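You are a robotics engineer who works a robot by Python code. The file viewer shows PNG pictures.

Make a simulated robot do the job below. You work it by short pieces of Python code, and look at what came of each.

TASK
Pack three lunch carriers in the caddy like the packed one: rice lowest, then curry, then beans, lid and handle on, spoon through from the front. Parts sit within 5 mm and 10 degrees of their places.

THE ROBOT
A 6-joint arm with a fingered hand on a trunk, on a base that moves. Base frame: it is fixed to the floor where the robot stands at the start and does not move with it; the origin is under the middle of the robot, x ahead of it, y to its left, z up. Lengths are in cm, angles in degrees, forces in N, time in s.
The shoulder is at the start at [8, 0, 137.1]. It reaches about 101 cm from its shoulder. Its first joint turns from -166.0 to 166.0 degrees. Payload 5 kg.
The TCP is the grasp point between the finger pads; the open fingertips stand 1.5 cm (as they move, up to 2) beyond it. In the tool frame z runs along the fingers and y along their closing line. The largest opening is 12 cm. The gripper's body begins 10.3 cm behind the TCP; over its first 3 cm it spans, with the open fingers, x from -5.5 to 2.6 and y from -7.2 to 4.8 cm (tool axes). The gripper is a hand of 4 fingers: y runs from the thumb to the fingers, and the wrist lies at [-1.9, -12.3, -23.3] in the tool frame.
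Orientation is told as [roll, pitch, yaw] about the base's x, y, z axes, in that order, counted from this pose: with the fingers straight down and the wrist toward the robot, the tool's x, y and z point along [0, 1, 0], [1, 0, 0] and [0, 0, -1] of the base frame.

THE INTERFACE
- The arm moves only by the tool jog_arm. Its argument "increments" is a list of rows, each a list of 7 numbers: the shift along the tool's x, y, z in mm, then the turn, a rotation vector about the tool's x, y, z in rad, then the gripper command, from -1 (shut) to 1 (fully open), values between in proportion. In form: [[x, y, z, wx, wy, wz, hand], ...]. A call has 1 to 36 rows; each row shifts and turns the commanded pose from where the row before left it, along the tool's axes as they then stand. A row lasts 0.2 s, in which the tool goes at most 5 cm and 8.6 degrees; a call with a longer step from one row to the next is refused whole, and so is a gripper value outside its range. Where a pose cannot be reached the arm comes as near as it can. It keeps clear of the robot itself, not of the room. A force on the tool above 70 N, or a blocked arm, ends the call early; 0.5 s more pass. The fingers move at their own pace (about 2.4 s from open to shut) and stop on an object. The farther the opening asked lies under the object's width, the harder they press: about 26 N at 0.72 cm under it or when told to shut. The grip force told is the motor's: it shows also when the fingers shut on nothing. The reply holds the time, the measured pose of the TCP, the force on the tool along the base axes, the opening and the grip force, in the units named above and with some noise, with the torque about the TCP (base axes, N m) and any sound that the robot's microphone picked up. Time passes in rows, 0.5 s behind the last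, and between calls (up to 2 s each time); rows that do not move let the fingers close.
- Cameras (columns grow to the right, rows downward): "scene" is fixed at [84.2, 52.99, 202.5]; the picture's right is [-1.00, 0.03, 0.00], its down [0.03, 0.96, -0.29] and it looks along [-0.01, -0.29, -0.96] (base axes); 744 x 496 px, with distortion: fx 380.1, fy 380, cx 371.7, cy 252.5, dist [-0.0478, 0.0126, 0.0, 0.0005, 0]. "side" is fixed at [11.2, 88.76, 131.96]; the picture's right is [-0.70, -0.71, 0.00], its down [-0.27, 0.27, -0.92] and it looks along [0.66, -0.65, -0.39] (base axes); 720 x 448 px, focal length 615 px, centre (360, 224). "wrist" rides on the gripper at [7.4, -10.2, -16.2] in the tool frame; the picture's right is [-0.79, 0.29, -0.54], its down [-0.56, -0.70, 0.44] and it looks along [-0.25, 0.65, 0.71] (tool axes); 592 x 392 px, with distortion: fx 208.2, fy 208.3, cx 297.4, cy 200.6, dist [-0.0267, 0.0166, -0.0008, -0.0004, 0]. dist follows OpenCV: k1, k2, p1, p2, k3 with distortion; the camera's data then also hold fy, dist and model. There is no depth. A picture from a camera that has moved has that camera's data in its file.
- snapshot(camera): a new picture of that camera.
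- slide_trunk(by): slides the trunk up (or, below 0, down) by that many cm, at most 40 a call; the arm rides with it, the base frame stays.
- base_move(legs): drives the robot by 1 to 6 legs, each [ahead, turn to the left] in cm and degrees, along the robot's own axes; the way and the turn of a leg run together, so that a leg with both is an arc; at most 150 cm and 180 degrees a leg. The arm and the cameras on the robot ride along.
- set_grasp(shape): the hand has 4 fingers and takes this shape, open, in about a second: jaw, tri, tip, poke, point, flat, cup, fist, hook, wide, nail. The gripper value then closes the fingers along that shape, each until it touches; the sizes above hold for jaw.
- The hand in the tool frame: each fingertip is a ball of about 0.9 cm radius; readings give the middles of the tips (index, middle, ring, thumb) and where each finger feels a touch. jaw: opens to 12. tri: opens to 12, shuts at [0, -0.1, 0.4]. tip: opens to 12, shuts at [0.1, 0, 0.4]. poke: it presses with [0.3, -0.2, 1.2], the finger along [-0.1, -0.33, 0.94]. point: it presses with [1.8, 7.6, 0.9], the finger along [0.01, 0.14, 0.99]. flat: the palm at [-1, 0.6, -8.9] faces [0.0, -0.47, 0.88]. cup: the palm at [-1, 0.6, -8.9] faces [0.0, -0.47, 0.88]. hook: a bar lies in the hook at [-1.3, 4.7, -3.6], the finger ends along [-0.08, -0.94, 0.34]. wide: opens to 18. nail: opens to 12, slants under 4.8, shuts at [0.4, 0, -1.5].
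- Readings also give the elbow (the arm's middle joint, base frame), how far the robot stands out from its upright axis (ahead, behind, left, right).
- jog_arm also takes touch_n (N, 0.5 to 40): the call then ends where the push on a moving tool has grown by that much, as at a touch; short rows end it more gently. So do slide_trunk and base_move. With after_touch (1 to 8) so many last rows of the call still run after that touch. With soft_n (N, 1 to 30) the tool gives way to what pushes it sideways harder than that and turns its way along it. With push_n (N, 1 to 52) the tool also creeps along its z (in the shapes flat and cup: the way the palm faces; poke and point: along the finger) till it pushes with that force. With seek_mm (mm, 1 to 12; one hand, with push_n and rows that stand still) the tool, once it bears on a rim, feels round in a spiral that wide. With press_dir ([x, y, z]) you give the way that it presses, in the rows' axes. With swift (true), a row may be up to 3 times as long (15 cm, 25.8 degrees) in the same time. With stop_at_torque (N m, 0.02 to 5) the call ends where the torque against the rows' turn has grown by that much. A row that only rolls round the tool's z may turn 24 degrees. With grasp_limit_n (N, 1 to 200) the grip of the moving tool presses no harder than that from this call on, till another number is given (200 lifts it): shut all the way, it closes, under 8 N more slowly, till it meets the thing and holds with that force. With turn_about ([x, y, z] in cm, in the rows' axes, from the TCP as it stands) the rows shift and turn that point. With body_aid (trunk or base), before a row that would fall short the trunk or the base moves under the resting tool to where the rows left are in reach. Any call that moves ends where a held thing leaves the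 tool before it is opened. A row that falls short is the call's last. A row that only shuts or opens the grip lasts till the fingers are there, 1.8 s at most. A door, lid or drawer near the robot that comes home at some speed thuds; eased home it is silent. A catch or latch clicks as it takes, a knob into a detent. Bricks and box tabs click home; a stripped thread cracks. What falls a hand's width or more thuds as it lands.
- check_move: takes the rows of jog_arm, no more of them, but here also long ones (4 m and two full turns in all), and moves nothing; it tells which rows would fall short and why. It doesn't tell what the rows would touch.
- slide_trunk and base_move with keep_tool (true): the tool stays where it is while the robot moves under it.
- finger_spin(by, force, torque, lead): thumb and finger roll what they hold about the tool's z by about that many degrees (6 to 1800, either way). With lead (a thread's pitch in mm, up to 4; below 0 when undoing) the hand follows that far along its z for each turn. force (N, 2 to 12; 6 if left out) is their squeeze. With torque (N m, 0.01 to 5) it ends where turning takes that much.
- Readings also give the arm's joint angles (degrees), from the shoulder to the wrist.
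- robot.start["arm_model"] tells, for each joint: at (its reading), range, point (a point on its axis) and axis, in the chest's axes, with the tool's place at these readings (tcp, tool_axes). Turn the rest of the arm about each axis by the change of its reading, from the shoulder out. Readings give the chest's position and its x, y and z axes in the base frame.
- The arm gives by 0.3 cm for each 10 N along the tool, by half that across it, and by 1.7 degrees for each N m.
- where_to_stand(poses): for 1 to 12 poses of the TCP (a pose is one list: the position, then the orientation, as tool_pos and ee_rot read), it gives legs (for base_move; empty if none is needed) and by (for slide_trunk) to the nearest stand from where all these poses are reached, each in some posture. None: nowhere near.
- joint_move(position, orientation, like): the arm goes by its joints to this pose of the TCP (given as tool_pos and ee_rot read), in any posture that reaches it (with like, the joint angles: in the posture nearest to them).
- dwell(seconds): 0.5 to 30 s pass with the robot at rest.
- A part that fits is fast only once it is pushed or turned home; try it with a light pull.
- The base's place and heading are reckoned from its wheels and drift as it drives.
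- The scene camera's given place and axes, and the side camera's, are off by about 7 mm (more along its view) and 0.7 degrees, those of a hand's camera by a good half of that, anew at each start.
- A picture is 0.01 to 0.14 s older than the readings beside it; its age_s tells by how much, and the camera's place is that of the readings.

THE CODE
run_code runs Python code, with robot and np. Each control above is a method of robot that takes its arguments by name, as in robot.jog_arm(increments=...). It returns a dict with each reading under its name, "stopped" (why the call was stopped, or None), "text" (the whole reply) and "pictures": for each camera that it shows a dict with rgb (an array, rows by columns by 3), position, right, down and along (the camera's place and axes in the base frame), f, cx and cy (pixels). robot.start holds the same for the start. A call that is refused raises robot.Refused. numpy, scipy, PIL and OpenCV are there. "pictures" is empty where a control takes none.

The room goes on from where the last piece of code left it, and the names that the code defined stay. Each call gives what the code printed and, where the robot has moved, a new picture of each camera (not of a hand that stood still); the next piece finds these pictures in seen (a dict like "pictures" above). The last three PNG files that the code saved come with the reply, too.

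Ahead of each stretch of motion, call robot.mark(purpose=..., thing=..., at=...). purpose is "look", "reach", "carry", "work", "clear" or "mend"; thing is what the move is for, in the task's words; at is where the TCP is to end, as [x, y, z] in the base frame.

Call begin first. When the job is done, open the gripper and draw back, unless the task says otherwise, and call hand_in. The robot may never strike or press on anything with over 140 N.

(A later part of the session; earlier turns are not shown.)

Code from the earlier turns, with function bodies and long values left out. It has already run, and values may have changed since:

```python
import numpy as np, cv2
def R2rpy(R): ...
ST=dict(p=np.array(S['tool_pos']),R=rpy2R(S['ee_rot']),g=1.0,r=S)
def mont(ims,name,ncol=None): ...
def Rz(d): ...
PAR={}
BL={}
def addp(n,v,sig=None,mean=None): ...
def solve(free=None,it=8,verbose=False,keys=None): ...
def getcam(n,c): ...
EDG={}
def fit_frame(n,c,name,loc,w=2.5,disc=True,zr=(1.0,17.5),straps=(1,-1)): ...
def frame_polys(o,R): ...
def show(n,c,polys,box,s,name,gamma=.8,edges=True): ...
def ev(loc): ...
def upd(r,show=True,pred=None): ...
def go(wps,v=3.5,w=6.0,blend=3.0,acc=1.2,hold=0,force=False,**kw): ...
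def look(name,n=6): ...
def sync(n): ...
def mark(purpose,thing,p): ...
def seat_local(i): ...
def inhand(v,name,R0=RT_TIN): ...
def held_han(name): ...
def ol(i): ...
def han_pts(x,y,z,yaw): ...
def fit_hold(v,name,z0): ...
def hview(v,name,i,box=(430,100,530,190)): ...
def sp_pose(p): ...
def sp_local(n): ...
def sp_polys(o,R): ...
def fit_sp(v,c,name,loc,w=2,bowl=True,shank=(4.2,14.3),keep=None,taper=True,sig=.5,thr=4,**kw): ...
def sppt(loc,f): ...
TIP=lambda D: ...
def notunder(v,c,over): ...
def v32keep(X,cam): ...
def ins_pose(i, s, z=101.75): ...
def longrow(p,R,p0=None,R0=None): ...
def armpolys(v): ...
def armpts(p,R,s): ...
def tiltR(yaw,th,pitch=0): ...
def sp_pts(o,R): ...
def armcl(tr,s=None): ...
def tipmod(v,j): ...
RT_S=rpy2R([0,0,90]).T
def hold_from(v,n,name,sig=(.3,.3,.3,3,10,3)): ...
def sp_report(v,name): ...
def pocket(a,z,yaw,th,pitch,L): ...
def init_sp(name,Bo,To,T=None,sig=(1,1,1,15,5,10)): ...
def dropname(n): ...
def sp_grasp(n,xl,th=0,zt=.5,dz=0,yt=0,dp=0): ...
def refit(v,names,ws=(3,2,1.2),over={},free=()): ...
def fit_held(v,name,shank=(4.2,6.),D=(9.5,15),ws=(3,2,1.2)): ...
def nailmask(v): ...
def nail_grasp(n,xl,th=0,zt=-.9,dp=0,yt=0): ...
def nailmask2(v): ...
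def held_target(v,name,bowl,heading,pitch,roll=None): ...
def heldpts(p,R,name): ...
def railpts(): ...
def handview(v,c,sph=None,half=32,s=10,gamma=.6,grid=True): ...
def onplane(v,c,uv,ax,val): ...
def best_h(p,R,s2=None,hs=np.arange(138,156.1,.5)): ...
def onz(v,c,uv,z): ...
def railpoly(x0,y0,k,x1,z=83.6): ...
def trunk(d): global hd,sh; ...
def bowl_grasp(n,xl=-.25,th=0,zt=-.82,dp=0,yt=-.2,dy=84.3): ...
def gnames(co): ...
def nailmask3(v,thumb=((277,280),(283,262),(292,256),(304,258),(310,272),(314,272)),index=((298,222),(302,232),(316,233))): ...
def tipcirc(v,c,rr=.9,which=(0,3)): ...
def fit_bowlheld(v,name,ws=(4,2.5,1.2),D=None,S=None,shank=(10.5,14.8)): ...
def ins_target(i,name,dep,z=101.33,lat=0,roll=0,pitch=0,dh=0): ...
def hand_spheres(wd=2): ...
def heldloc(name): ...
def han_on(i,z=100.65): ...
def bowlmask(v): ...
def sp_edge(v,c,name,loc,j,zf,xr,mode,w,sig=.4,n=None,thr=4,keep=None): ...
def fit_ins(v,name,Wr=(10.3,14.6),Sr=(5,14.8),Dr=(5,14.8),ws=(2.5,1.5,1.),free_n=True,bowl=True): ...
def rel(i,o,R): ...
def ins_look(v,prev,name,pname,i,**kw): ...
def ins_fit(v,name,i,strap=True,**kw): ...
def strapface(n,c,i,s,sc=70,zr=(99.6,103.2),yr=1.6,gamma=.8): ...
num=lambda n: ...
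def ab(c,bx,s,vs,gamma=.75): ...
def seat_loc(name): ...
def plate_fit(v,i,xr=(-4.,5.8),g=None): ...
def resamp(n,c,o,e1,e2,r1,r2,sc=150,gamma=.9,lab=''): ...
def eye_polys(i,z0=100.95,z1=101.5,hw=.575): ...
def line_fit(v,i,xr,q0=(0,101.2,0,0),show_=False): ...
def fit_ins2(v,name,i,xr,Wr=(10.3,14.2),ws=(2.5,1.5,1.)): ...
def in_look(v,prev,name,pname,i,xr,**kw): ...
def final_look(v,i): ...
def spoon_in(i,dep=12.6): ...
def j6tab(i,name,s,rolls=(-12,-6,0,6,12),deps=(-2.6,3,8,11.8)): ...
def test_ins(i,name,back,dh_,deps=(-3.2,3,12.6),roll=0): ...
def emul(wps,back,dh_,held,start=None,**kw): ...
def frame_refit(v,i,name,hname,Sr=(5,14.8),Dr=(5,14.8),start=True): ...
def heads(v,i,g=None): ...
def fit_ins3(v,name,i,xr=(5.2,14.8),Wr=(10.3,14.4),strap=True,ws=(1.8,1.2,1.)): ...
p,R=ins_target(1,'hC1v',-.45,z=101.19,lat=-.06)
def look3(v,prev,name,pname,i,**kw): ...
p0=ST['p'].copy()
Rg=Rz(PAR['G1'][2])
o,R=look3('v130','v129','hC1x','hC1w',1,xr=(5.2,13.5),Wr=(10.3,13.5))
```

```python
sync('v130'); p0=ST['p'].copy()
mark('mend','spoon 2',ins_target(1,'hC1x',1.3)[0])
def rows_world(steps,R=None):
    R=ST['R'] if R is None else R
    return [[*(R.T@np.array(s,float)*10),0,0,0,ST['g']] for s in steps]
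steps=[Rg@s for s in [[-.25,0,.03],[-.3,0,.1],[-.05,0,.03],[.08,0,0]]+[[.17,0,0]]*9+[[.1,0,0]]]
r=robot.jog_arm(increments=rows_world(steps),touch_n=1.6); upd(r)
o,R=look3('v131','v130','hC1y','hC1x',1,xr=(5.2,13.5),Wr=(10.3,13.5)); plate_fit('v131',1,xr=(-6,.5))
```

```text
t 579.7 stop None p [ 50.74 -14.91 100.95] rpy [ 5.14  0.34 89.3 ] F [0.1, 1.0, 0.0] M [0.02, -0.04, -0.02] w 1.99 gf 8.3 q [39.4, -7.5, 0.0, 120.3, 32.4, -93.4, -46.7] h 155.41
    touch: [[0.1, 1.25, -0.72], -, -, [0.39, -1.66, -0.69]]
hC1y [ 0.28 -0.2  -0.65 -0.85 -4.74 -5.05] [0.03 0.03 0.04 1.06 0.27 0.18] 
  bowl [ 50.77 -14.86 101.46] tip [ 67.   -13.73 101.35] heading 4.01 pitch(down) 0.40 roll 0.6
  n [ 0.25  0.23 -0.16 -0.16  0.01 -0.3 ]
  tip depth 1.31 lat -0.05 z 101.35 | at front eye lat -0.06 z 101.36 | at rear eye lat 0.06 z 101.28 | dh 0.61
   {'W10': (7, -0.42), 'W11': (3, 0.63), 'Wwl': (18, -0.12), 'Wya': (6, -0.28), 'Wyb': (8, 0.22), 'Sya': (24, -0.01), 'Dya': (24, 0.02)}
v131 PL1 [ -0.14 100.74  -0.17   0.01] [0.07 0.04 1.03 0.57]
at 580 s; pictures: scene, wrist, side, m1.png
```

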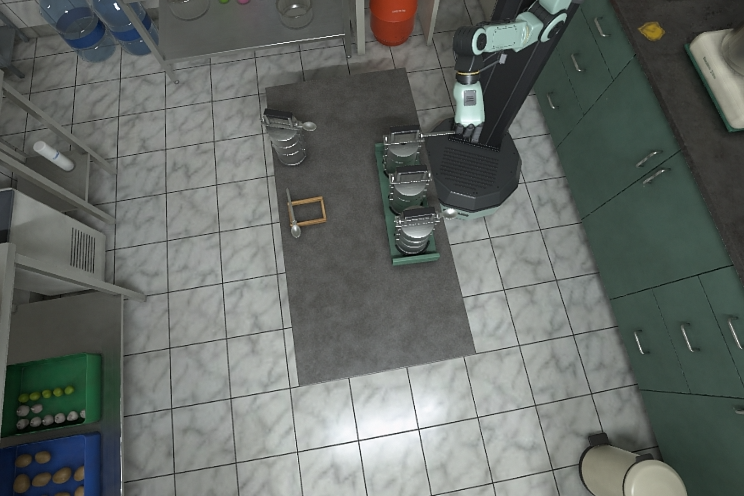

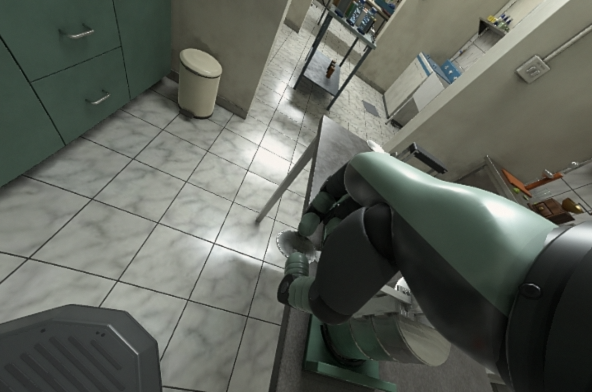

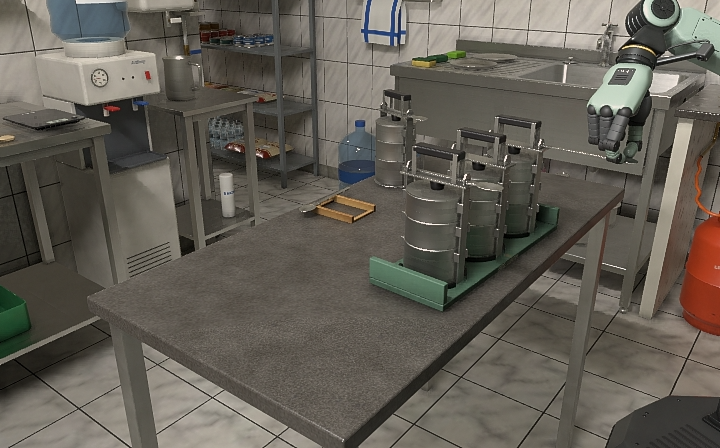

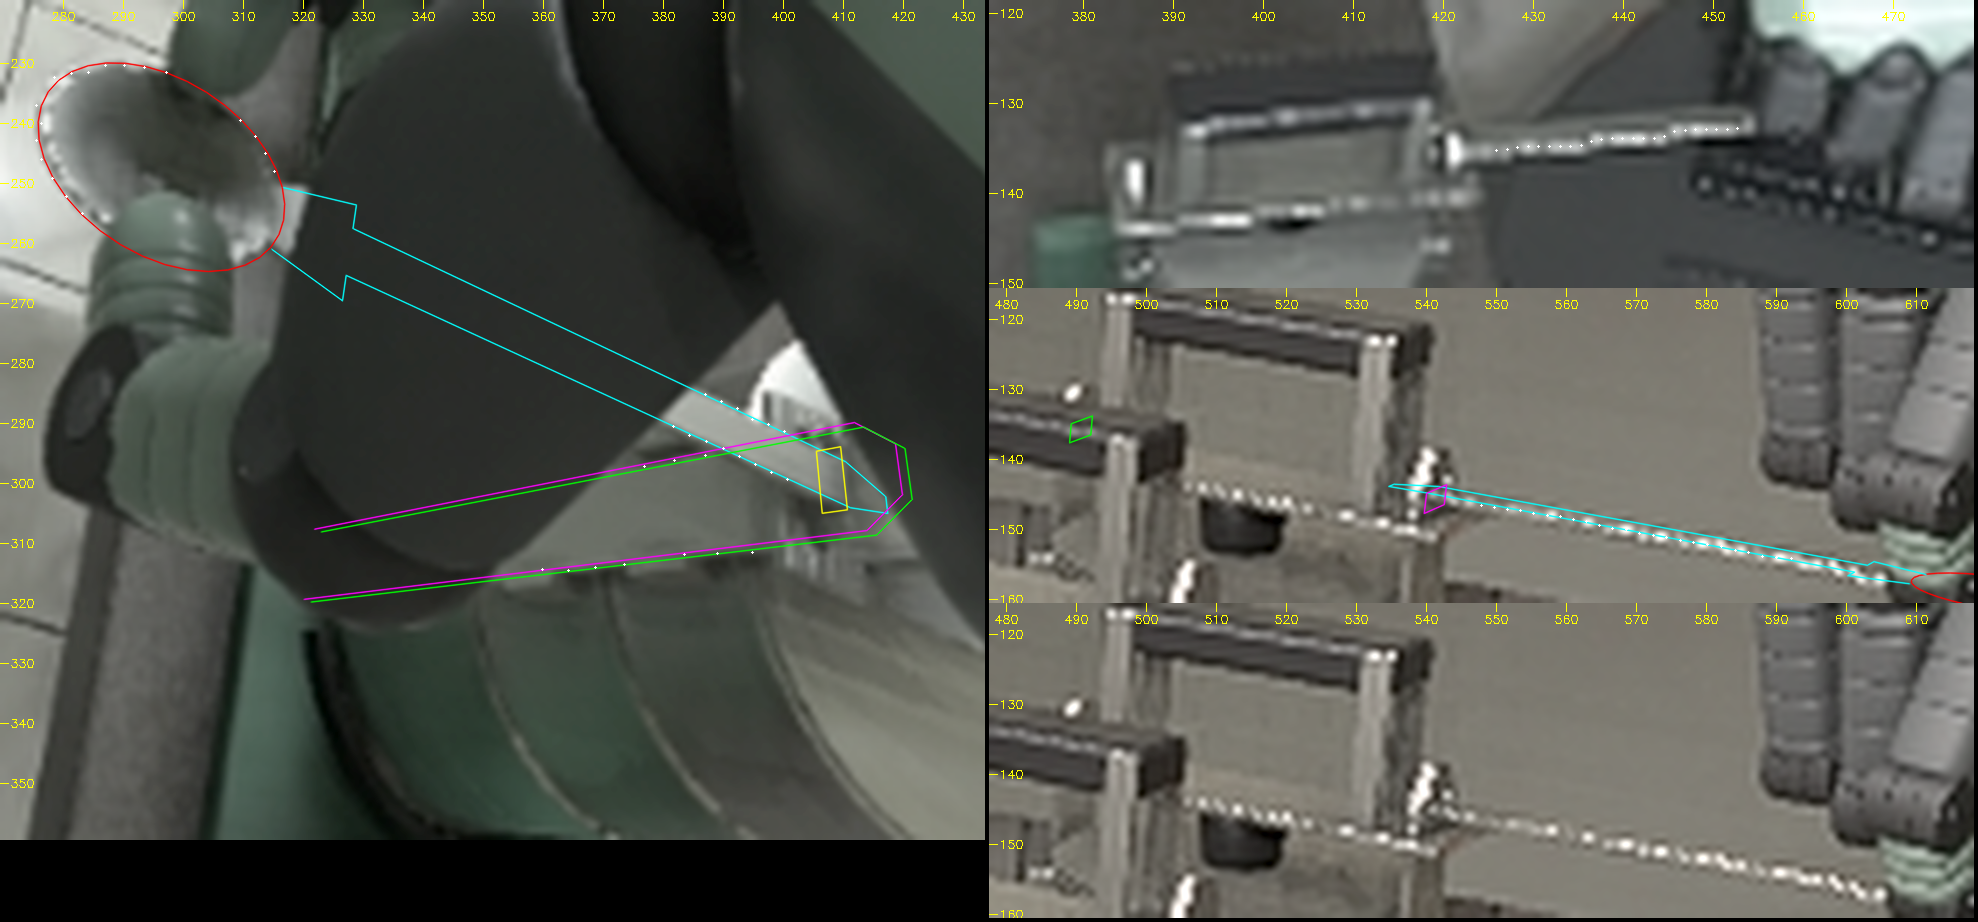

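```python
mark('work','spoon 2',ins_target(1,'hC1y',12.6)[0])
sync('v131')
pm,Rm=ins_target(1,'hC1y',3.5,z=101.3,lat=-.05); p,R=ins_target(1,'hC1y',10.2,z=101.28,lat=-.05); print(pm-ST['p'],p-ST['p'],R2rpy(R),R2rpy(ST['R']))
r=go([(pm,Rm,None),(p,R,None)],.5,1.,.3,acc=.2,touch_n=1.8)
v='v132'; look(v); addp('n_'+v,PAR['n_v131'].copy(),[.1,.1,.1,.15,.15,.15]); addp('hC1z',PAR['hC1y'].copy(),[.06,.05,.05,1,1.5,2])
o,R=ev(inhand(v,'hC1z',RT_S)); rel(1,o,R)
def ins_pics(v,i,o,R,edges=False):
    polys=sp_polys(o,R)
    a=show(v,'W',polys+eye_polys(i),np.array([350,255,440,335]),11,None,edges=edges)
    u=getcam(v,'S').proj(np.r_[PAR[f'G{i}'][:2],101][None])[0].astype(int); b=show(v,'S',[],np.array([u[0]-28,u[1]-14,u[0]+42,u[1]+12]),14,None,edges=edges)
    u=getcam(v,'D').proj(np.r_[PAR[f'G{i}'][:2],101][None])[0].astype(int); bx=np.array([u[0]-40,u[1]-22,u[0]+58,u[1]+16])
    c=show(v,'D',polys+eye_polys(i),bx,10,None,edges=edges); d=show(v,'D',[],bx,10,None,edges=False)
    mont([a[:,:985],np.vstack([b[:,:980],c[:,:980],d[:,:980]])],'m1.png')
ins_pics(v,1,o,R)
```

```text
[ 2.18  0.29 -0.16] [ 8.87  0.69 -0.18] [ 4.7   1.05 88.39] [ 5.15  0.5  89.  ]
t 584.1 stop None p [ 59.78 -14.09 100.62] rpy [ 4.72  0.98 88.58] F [-0.2, 0.5, -0.5] M [0.06, 0.01, -0.01] w 1.99 gf 7.6 q [45.3, 3.4, 0.0, 108.4, 33.5, -95.2, -51.7] h 155.4
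    touch: [[0.05, 1.34, -0.65], -, -, [0.41, -1.59, -0.68]]
  tip depth 10.29 lat 0.00 z 101.12 | at front eye lat -0.01 z 101.13 | at rear eye lat 0.00 z 101.12 | dh 0.08
at 584 s; pictures: scene, wrist, side, m1.png
```

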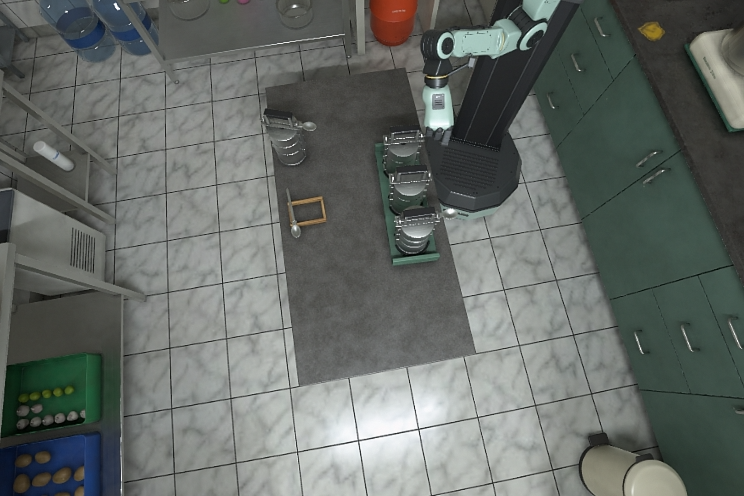

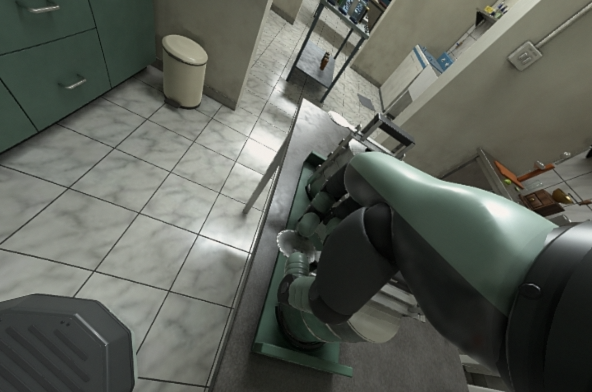

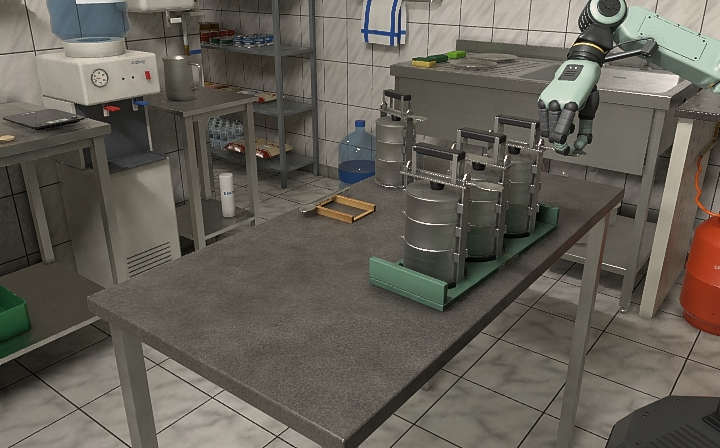

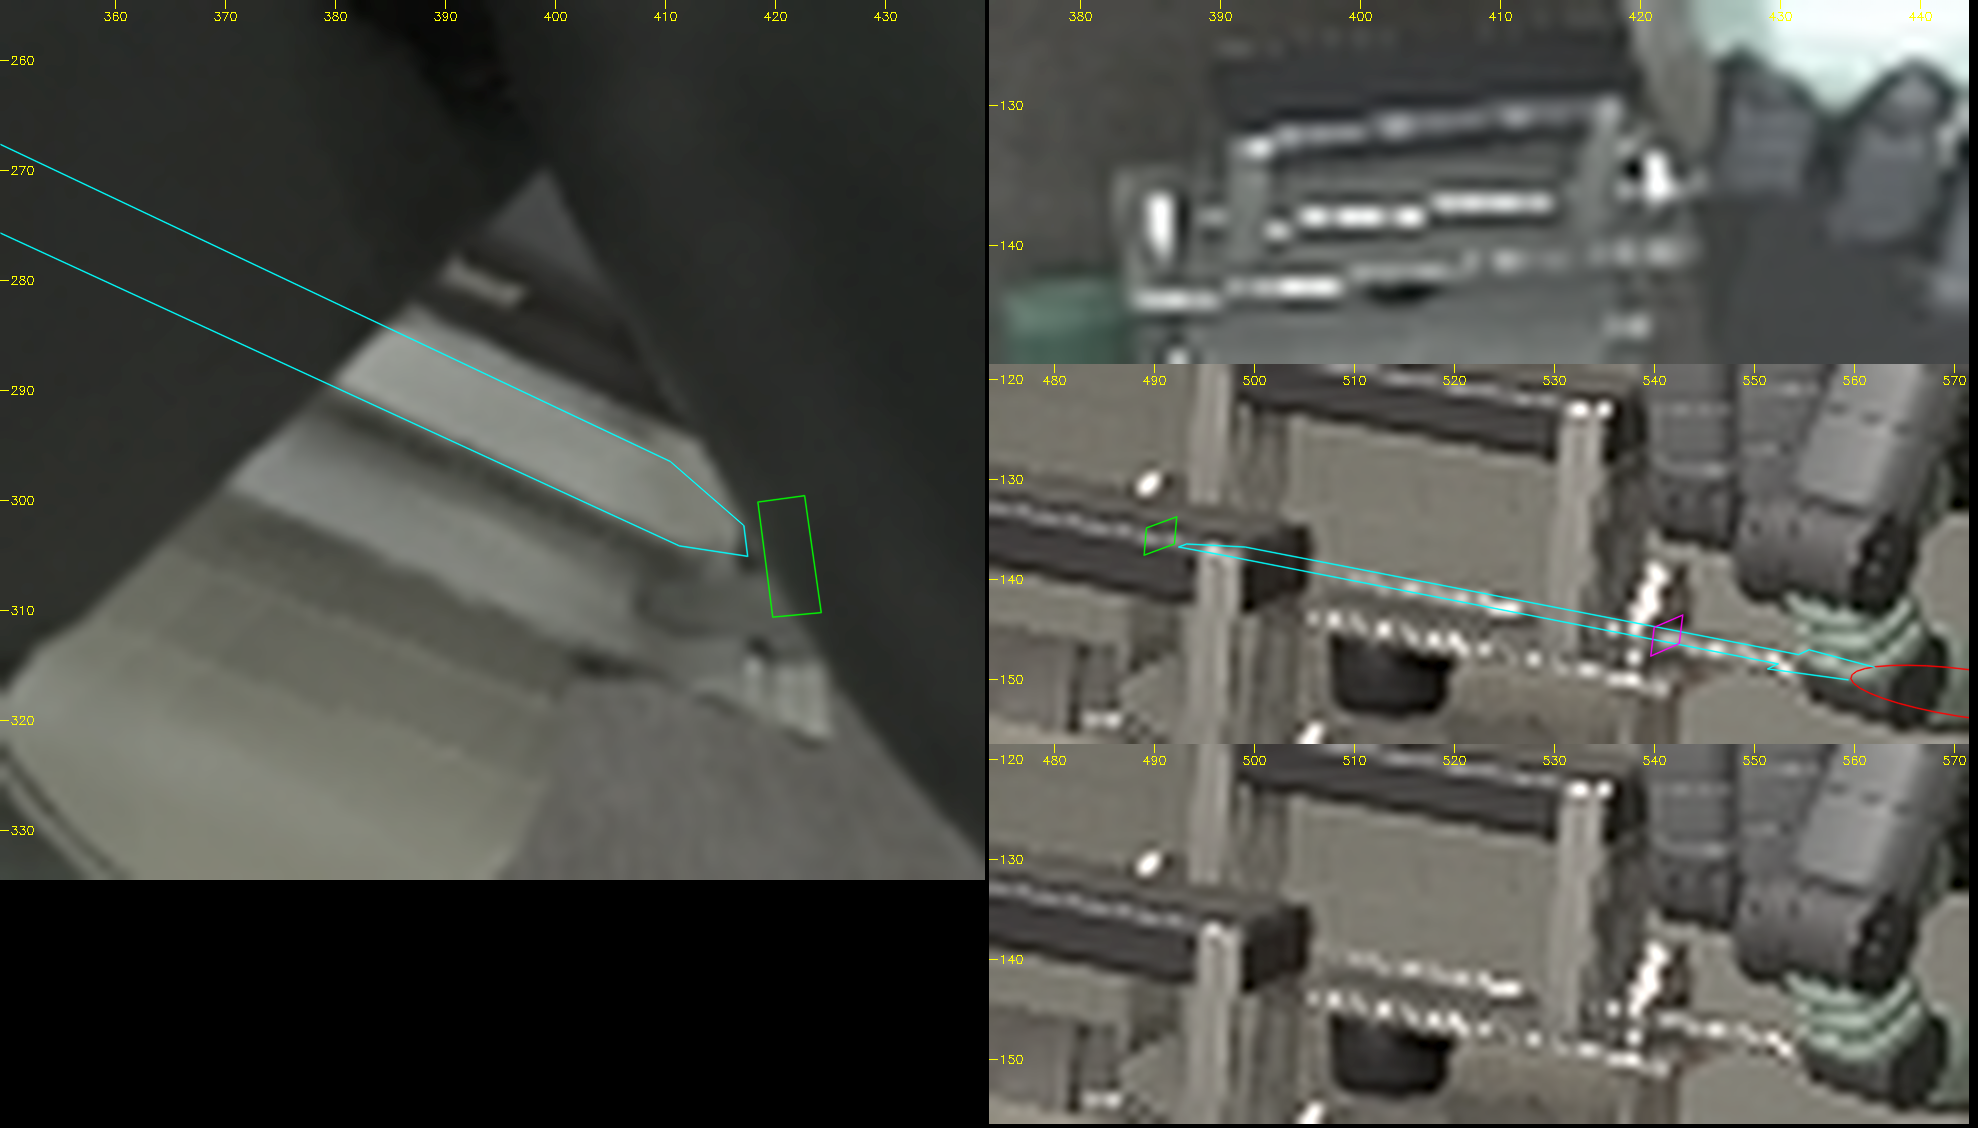

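```python
import inspect
o,R=fit_ins2('v132','hC1z',1,(8,12)); plate_fit('v132',1,xr=(-4,6))
print(PAR['hC1z'])
ins_pics('v132',1,o,R)
```

```text
hC1z [ 0.31 -0.13 -0.69 -0.4  -4.5  -4.75] [0.02 0.03 0.04 0.88 0.45 0.27] 
  bowl [ 59.7  -14.09 101.25] tip [ 75.94 -13.18 101.17] heading 3.19 pitch(down) 0.30 roll -0.5
  n [ 0.25  0.21 -0.09 -0.16  0.   -0.3 ]
  tip depth 10.27 lat -0.03 z 101.17 | at front eye lat 0.00 z 101.22 | at rear eye lat -0.04 z 101.17 | dh -0.21
   {'Wl': (18, -0.3), 'Wb': (10, -0.01), 'Sa': (12, -0.01), 'Da': (11, 0.17)}
v132 PL1 [ -0.09 100.74   1.83   0.12] [0.05 0.03 0.78 0.63]
[ 0.31 -0.13 -0.69 -0.4  -4.5  -4.75]
at 584 s; pictures: m1.png
```

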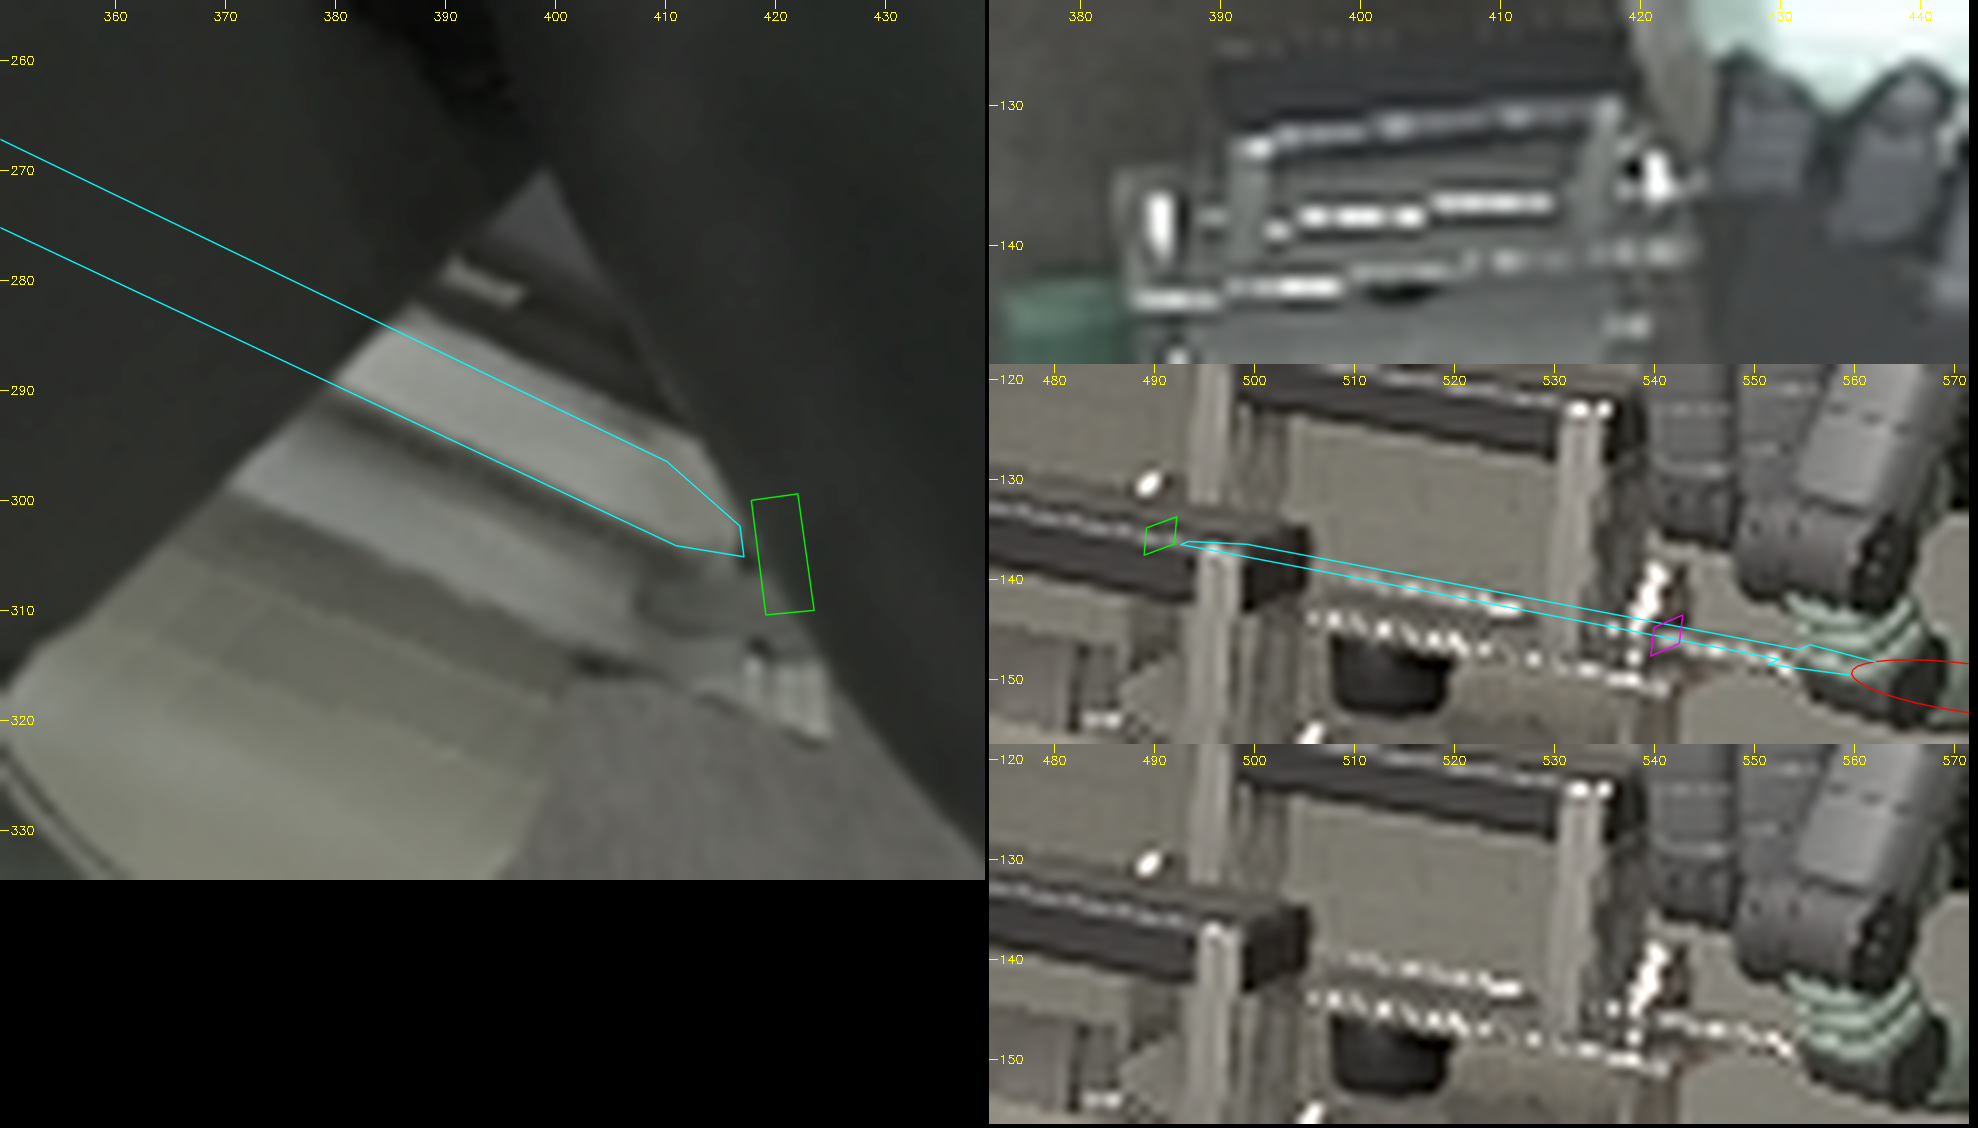

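```python
sync('v132')
p,R=ins_target(1,'hC1z',11.8,z=101.19,lat=-.03,roll=-.5,pitch=.15,dh=-.1)
print(ST['p'],p,R2rpy(ST['R']),R2rpy(R))
mark('work','spoon 2',p)
r=go([(p,R,None)],.18,.6,.05,acc=.3,touch_n=1.5)
o,R=in_look('v133','v132','hC1y','hC1z',1,(6.5,10.5))
```

```text
[ 59.95 -13.98 100.54] [ 61.48 -13.91 100.52] [ 4.73  1.07 88.47] [ 4.59  1.09 88.57]
t 586.2 stop None p [ 61.21 -14.08 100.68] rpy [ 4.65  0.92 88.88] F [0.0, 0.7, -1.0] M [0.04, 0.05, 0.05] w 1.95 gf 8.2 q [46.1, 5.3, 0.0, 106.1, 33.7, -95.3, -52.7] h 155.41
    touch: [[0.13, 1.27, -0.74], -, -, [0.51, -1.55, -0.66]]
hC1y [ 0.35 -0.16 -0.68 -0.19 -4.5  -4.6 ] [0.02 0.02 0.03 0.76 0.2  0.14] 
  bowl [ 61.17 -14.13 101.25] tip [ 77.42 -13.25 101.19] heading 3.13 pitch(down) 0.23 roll -0.7
  n [ 0.26  0.08 -0.14 -0.16  0.01 -0.34]
  tip depth 11.74 lat -0.19 z 101.19 | at front eye lat -0.13 z 101.23 | at rear eye lat -0.18 z 101.19 | dh -0.27
   {'Wl': (17, -0.41), 'Wa': (4, 0.54), 'Wb': (10, 1.65), 'Sa': (12, 0.26), 'Da': (12, -0.25)}
v133 PL1 [ -0.09 100.74   1.75   0.22] [0.05 0.03 0.77 0.64]
at 586 s; pictures: scene, wrist, side, m1.png
```

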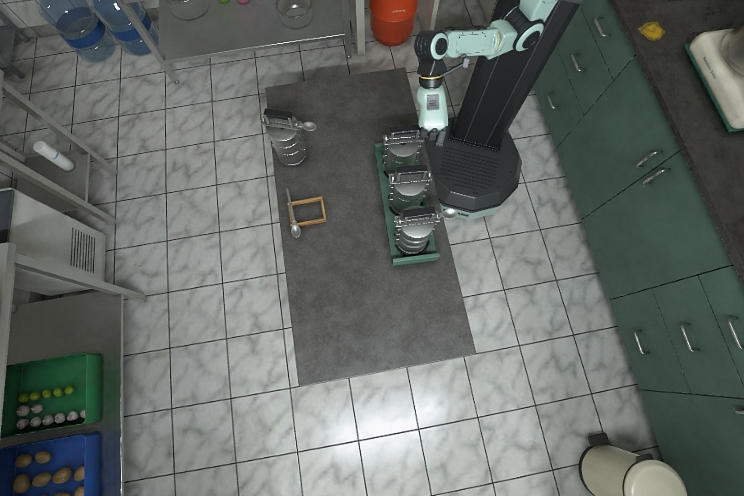

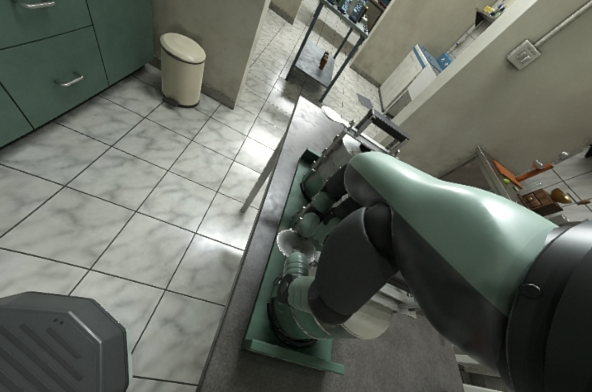

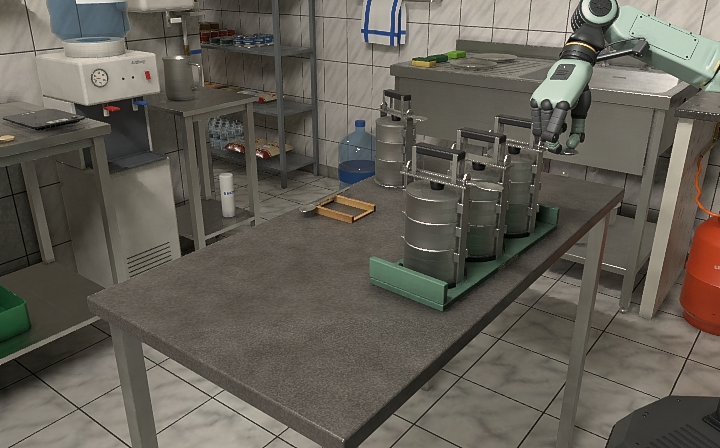

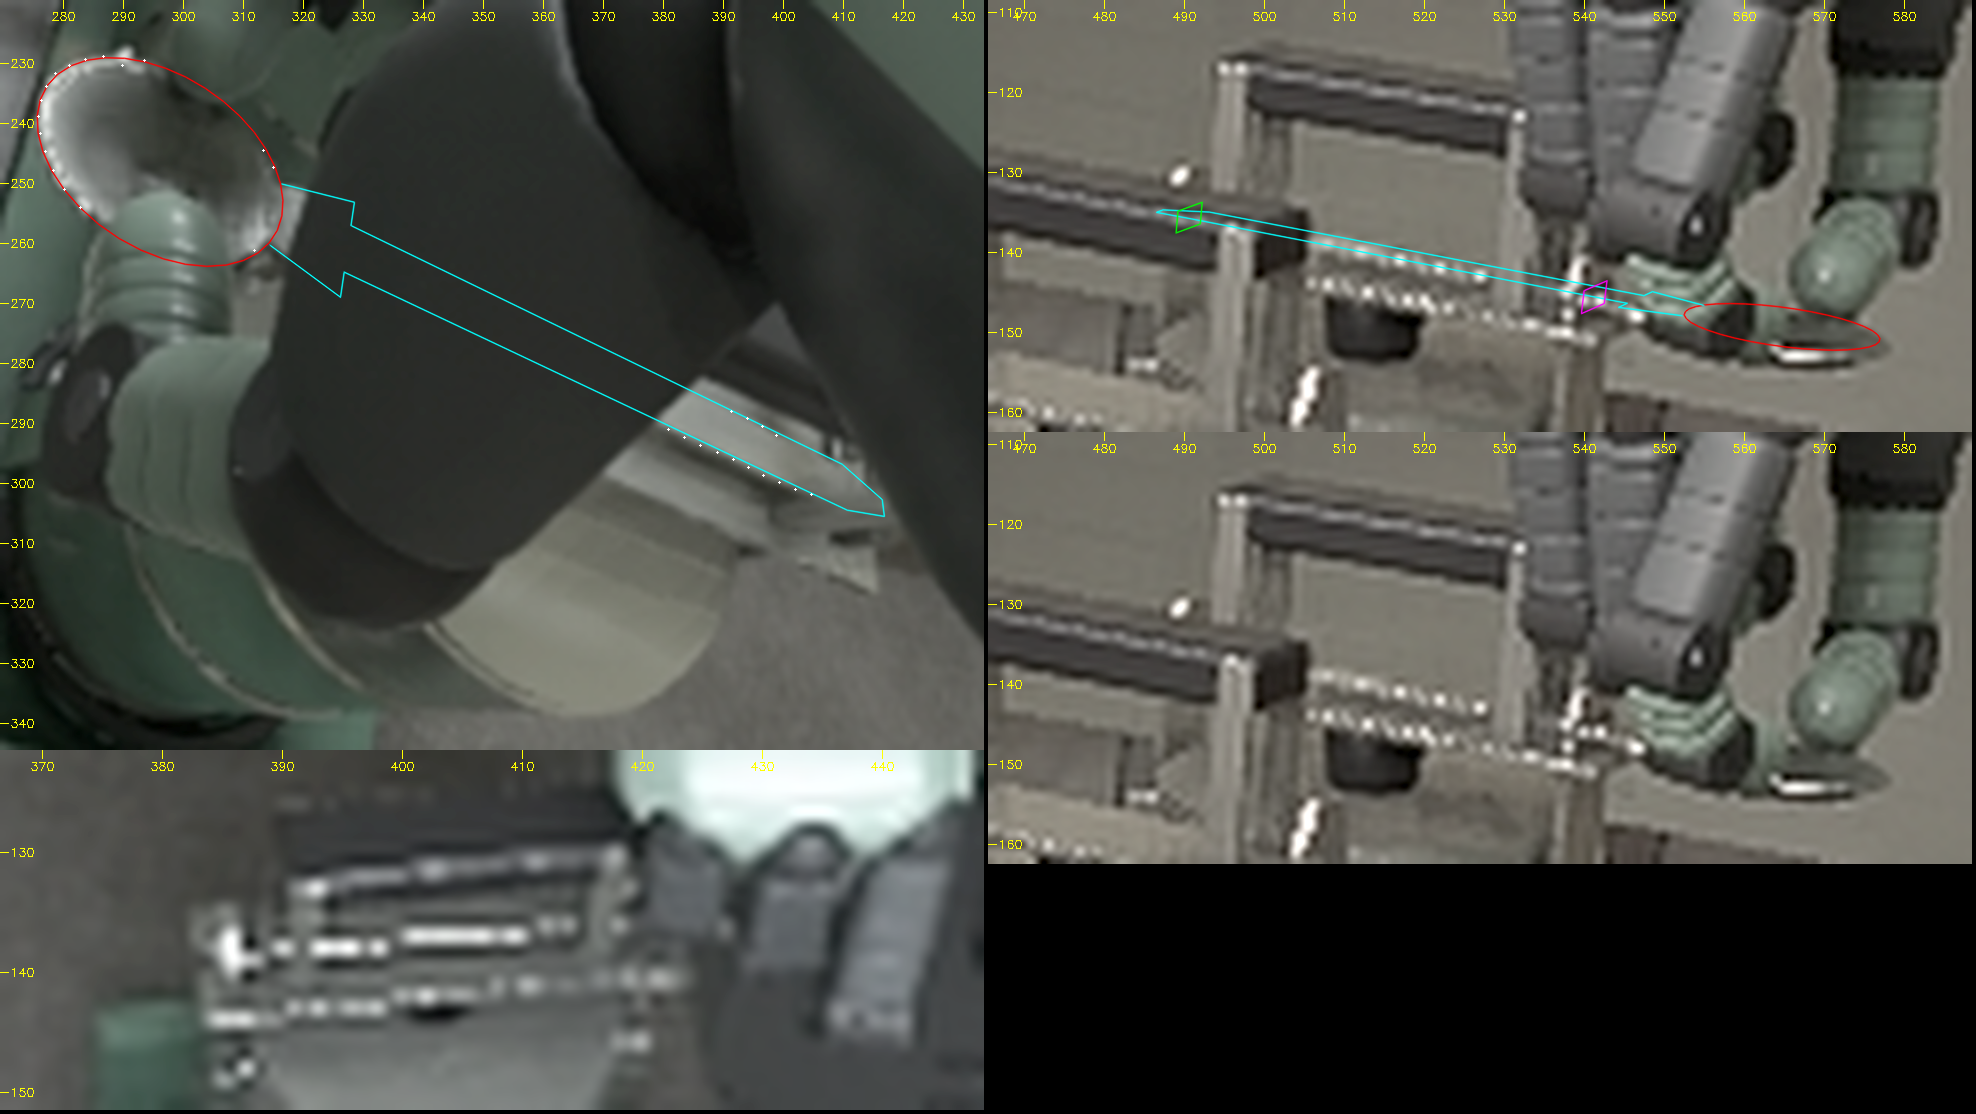

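```python
sync('v133')
PAR['hTmp']=PAR['hC1y']+[0,0,0,0,5,0]
p,R=ins_target(1,'hTmp',12.66,z=101.19,lat=-.08,roll=-.6,pitch=.15,dh=-.15)
print(ST['p'],p,R2rpy(ST['R']),R2rpy(R))
# ring knuckle against the bar
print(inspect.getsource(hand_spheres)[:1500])
```

```text
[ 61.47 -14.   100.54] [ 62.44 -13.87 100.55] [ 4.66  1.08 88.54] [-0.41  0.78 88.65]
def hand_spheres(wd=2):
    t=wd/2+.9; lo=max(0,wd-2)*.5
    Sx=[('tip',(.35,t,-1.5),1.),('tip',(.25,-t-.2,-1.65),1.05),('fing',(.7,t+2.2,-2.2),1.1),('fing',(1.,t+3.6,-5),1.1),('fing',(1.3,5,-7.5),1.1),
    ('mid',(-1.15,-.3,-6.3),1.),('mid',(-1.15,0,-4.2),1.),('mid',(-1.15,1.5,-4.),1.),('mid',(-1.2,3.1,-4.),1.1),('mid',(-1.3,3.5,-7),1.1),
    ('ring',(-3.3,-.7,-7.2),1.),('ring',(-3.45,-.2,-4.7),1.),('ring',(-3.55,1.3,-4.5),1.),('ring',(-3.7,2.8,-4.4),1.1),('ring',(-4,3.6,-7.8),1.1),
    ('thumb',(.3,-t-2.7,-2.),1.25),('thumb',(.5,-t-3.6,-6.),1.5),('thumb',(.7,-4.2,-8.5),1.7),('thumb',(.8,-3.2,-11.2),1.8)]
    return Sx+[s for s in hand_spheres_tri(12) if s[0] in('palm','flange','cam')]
at 586 s; pictures: none, as the robot has not moved
```

```python
mark('work','spoon 2',p)
r=go([(p,R,None)],.16,1.0,.05,acc=.3,touch_n=2.)
look('v134'); addp('n_v134',PAR['n_v133'].copy(),[.1,.1,.1,.15,.15,.15]); addp('hC1x',PAR['hTmp'].copy(),[.08,.05,.05,1,2.5,2])
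o,R=fit_ins2('v134','hC1x',1,(5.6,9.6)); plate_fit('v134',1,xr=(-4,6))
polys=sp_polys(o,R); v='v134'; i=1
a=show(v,'W',polys,np.array([270,220,435,345]),6,None,edges=True)
u=getcam(v,'S').proj(np.r_[PAR[f'G{i}'][:2],101][None])[0].astype(int); b=show(v,'S',[],np.array([u[0]-35,u[1]-15,u[0]+47,u[1]+15]),12,None,edges=False)
u=getcam(v,'D').proj(np.r_[PAR[f'G{i}'][:2],101][None])[0].astype(int); bx=np.array([u[0]-48,u[1]-32,u[0]+75,u[1]+22])
c=show(v,'D',polys+eye_polys(i),bx,8,None,edges=False); d=show(v,'D',[],bx,8,None,edges=False)
mont([np.vstack([a[:,:984],b[:,:984]]),np.vstack([c[:,:984],d[:,:984]])],'m1.png')
```

```text
t 588.0 stop None p [ 62.07 -14.01 100.61] rpy [-0.4   1.1  88.86] F [0.0, 0.7, -0.6] M [0.0, 0.04, 0.05] w 1.95 gf 8.1 q [45.1, 4.1, 0.0, 107.9, 30.8, -92.2, -54.7] h 155.4
    touch: [[0.27, 1.36, -0.67], -, -, [0.28, -1.6, -0.73]]
hC1x [ 0.37 -0.18 -0.73 -0.73 -2.77 -3.15] [0.02 0.02 0.03 0.81 0.25 0.17] 
  bowl [ 61.96 -13.89 100.87] tip [ 78.21 -13.37 101.72] heading 1.80 pitch(down) -2.97 roll -0.6
  n [ 0.27  0.28 -0.47 -0.18  0.15 -0.26]
  tip depth 12.52 lat -0.36 z 101.72 | at front eye lat -0.01 z 101.07 | at rear eye lat -0.32 z 101.63 | dh -1.60
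   {'Wl': (16, -0.33), 'Wa': (4, -0.36), 'Wb': (8, 1.21), 'Sa': (11, -0.03), 'Da': (11, -0.1)}
v134 PL1 [ -0.11 100.82   1.42   0.26] [0.05 0.03 0.79 0.66]
at 588 s; pictures: scene, wrist, side, m1.png
```

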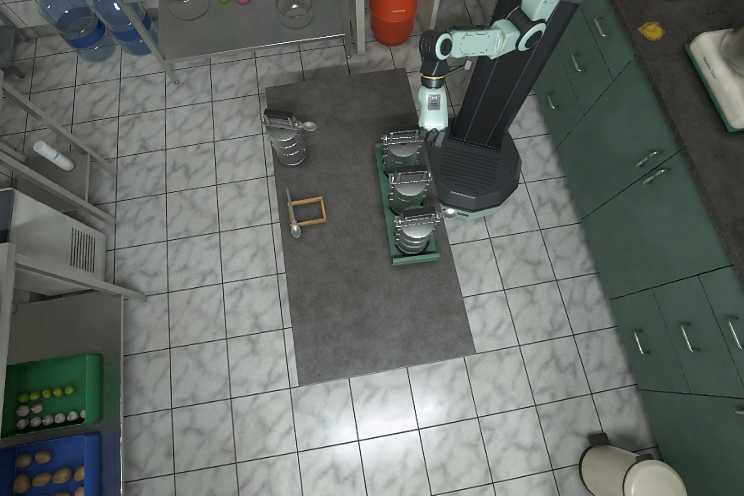

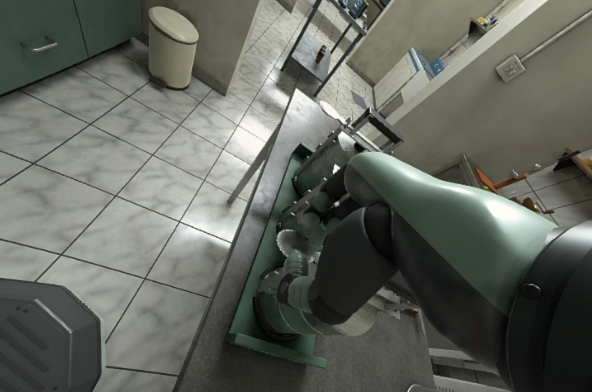

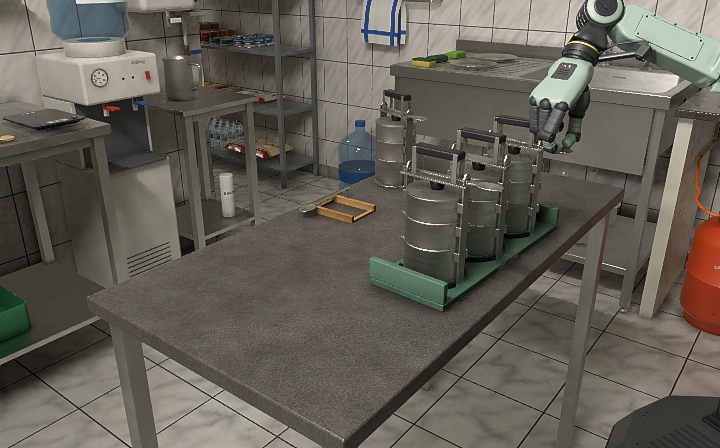

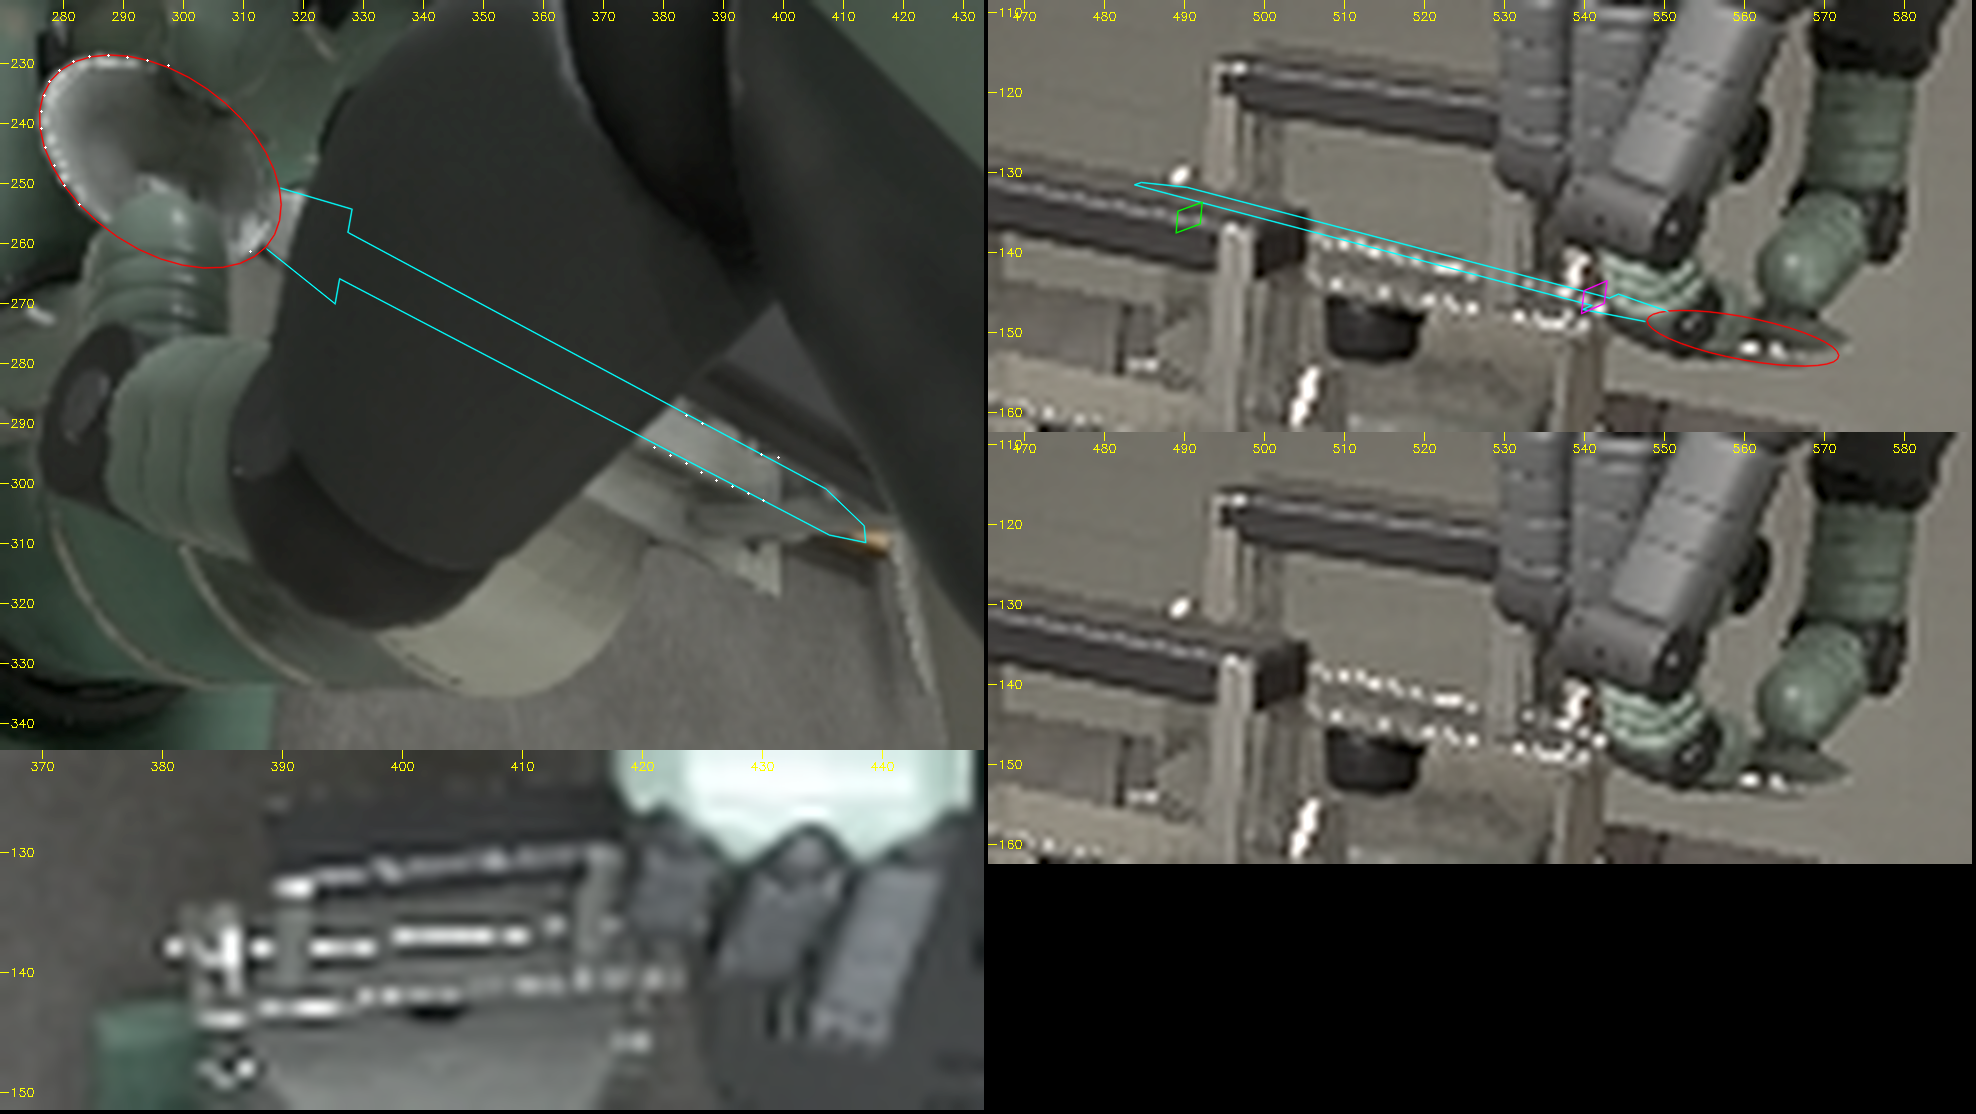

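```python
ims=[]
for v in ['v132','v133','v134']:
    u=getcam(v,'D').proj(np.r_[PAR['G1'][:2],97][None])[0].astype(int); bx=np.array([480,108,565,245])
    ims.append(show(v,'D',[],bx,7,None,edges=False))
mont(ims,'m1.png')
ims=[]
for v in ['v132','v133','v134']:
    ims.append(show(v,'S',[],np.array([374,124,430,172]),11,None,edges=False))
mont(ims,'m2.png')
```

```text
at 588 s; pictures: m1.png, m2.png
```

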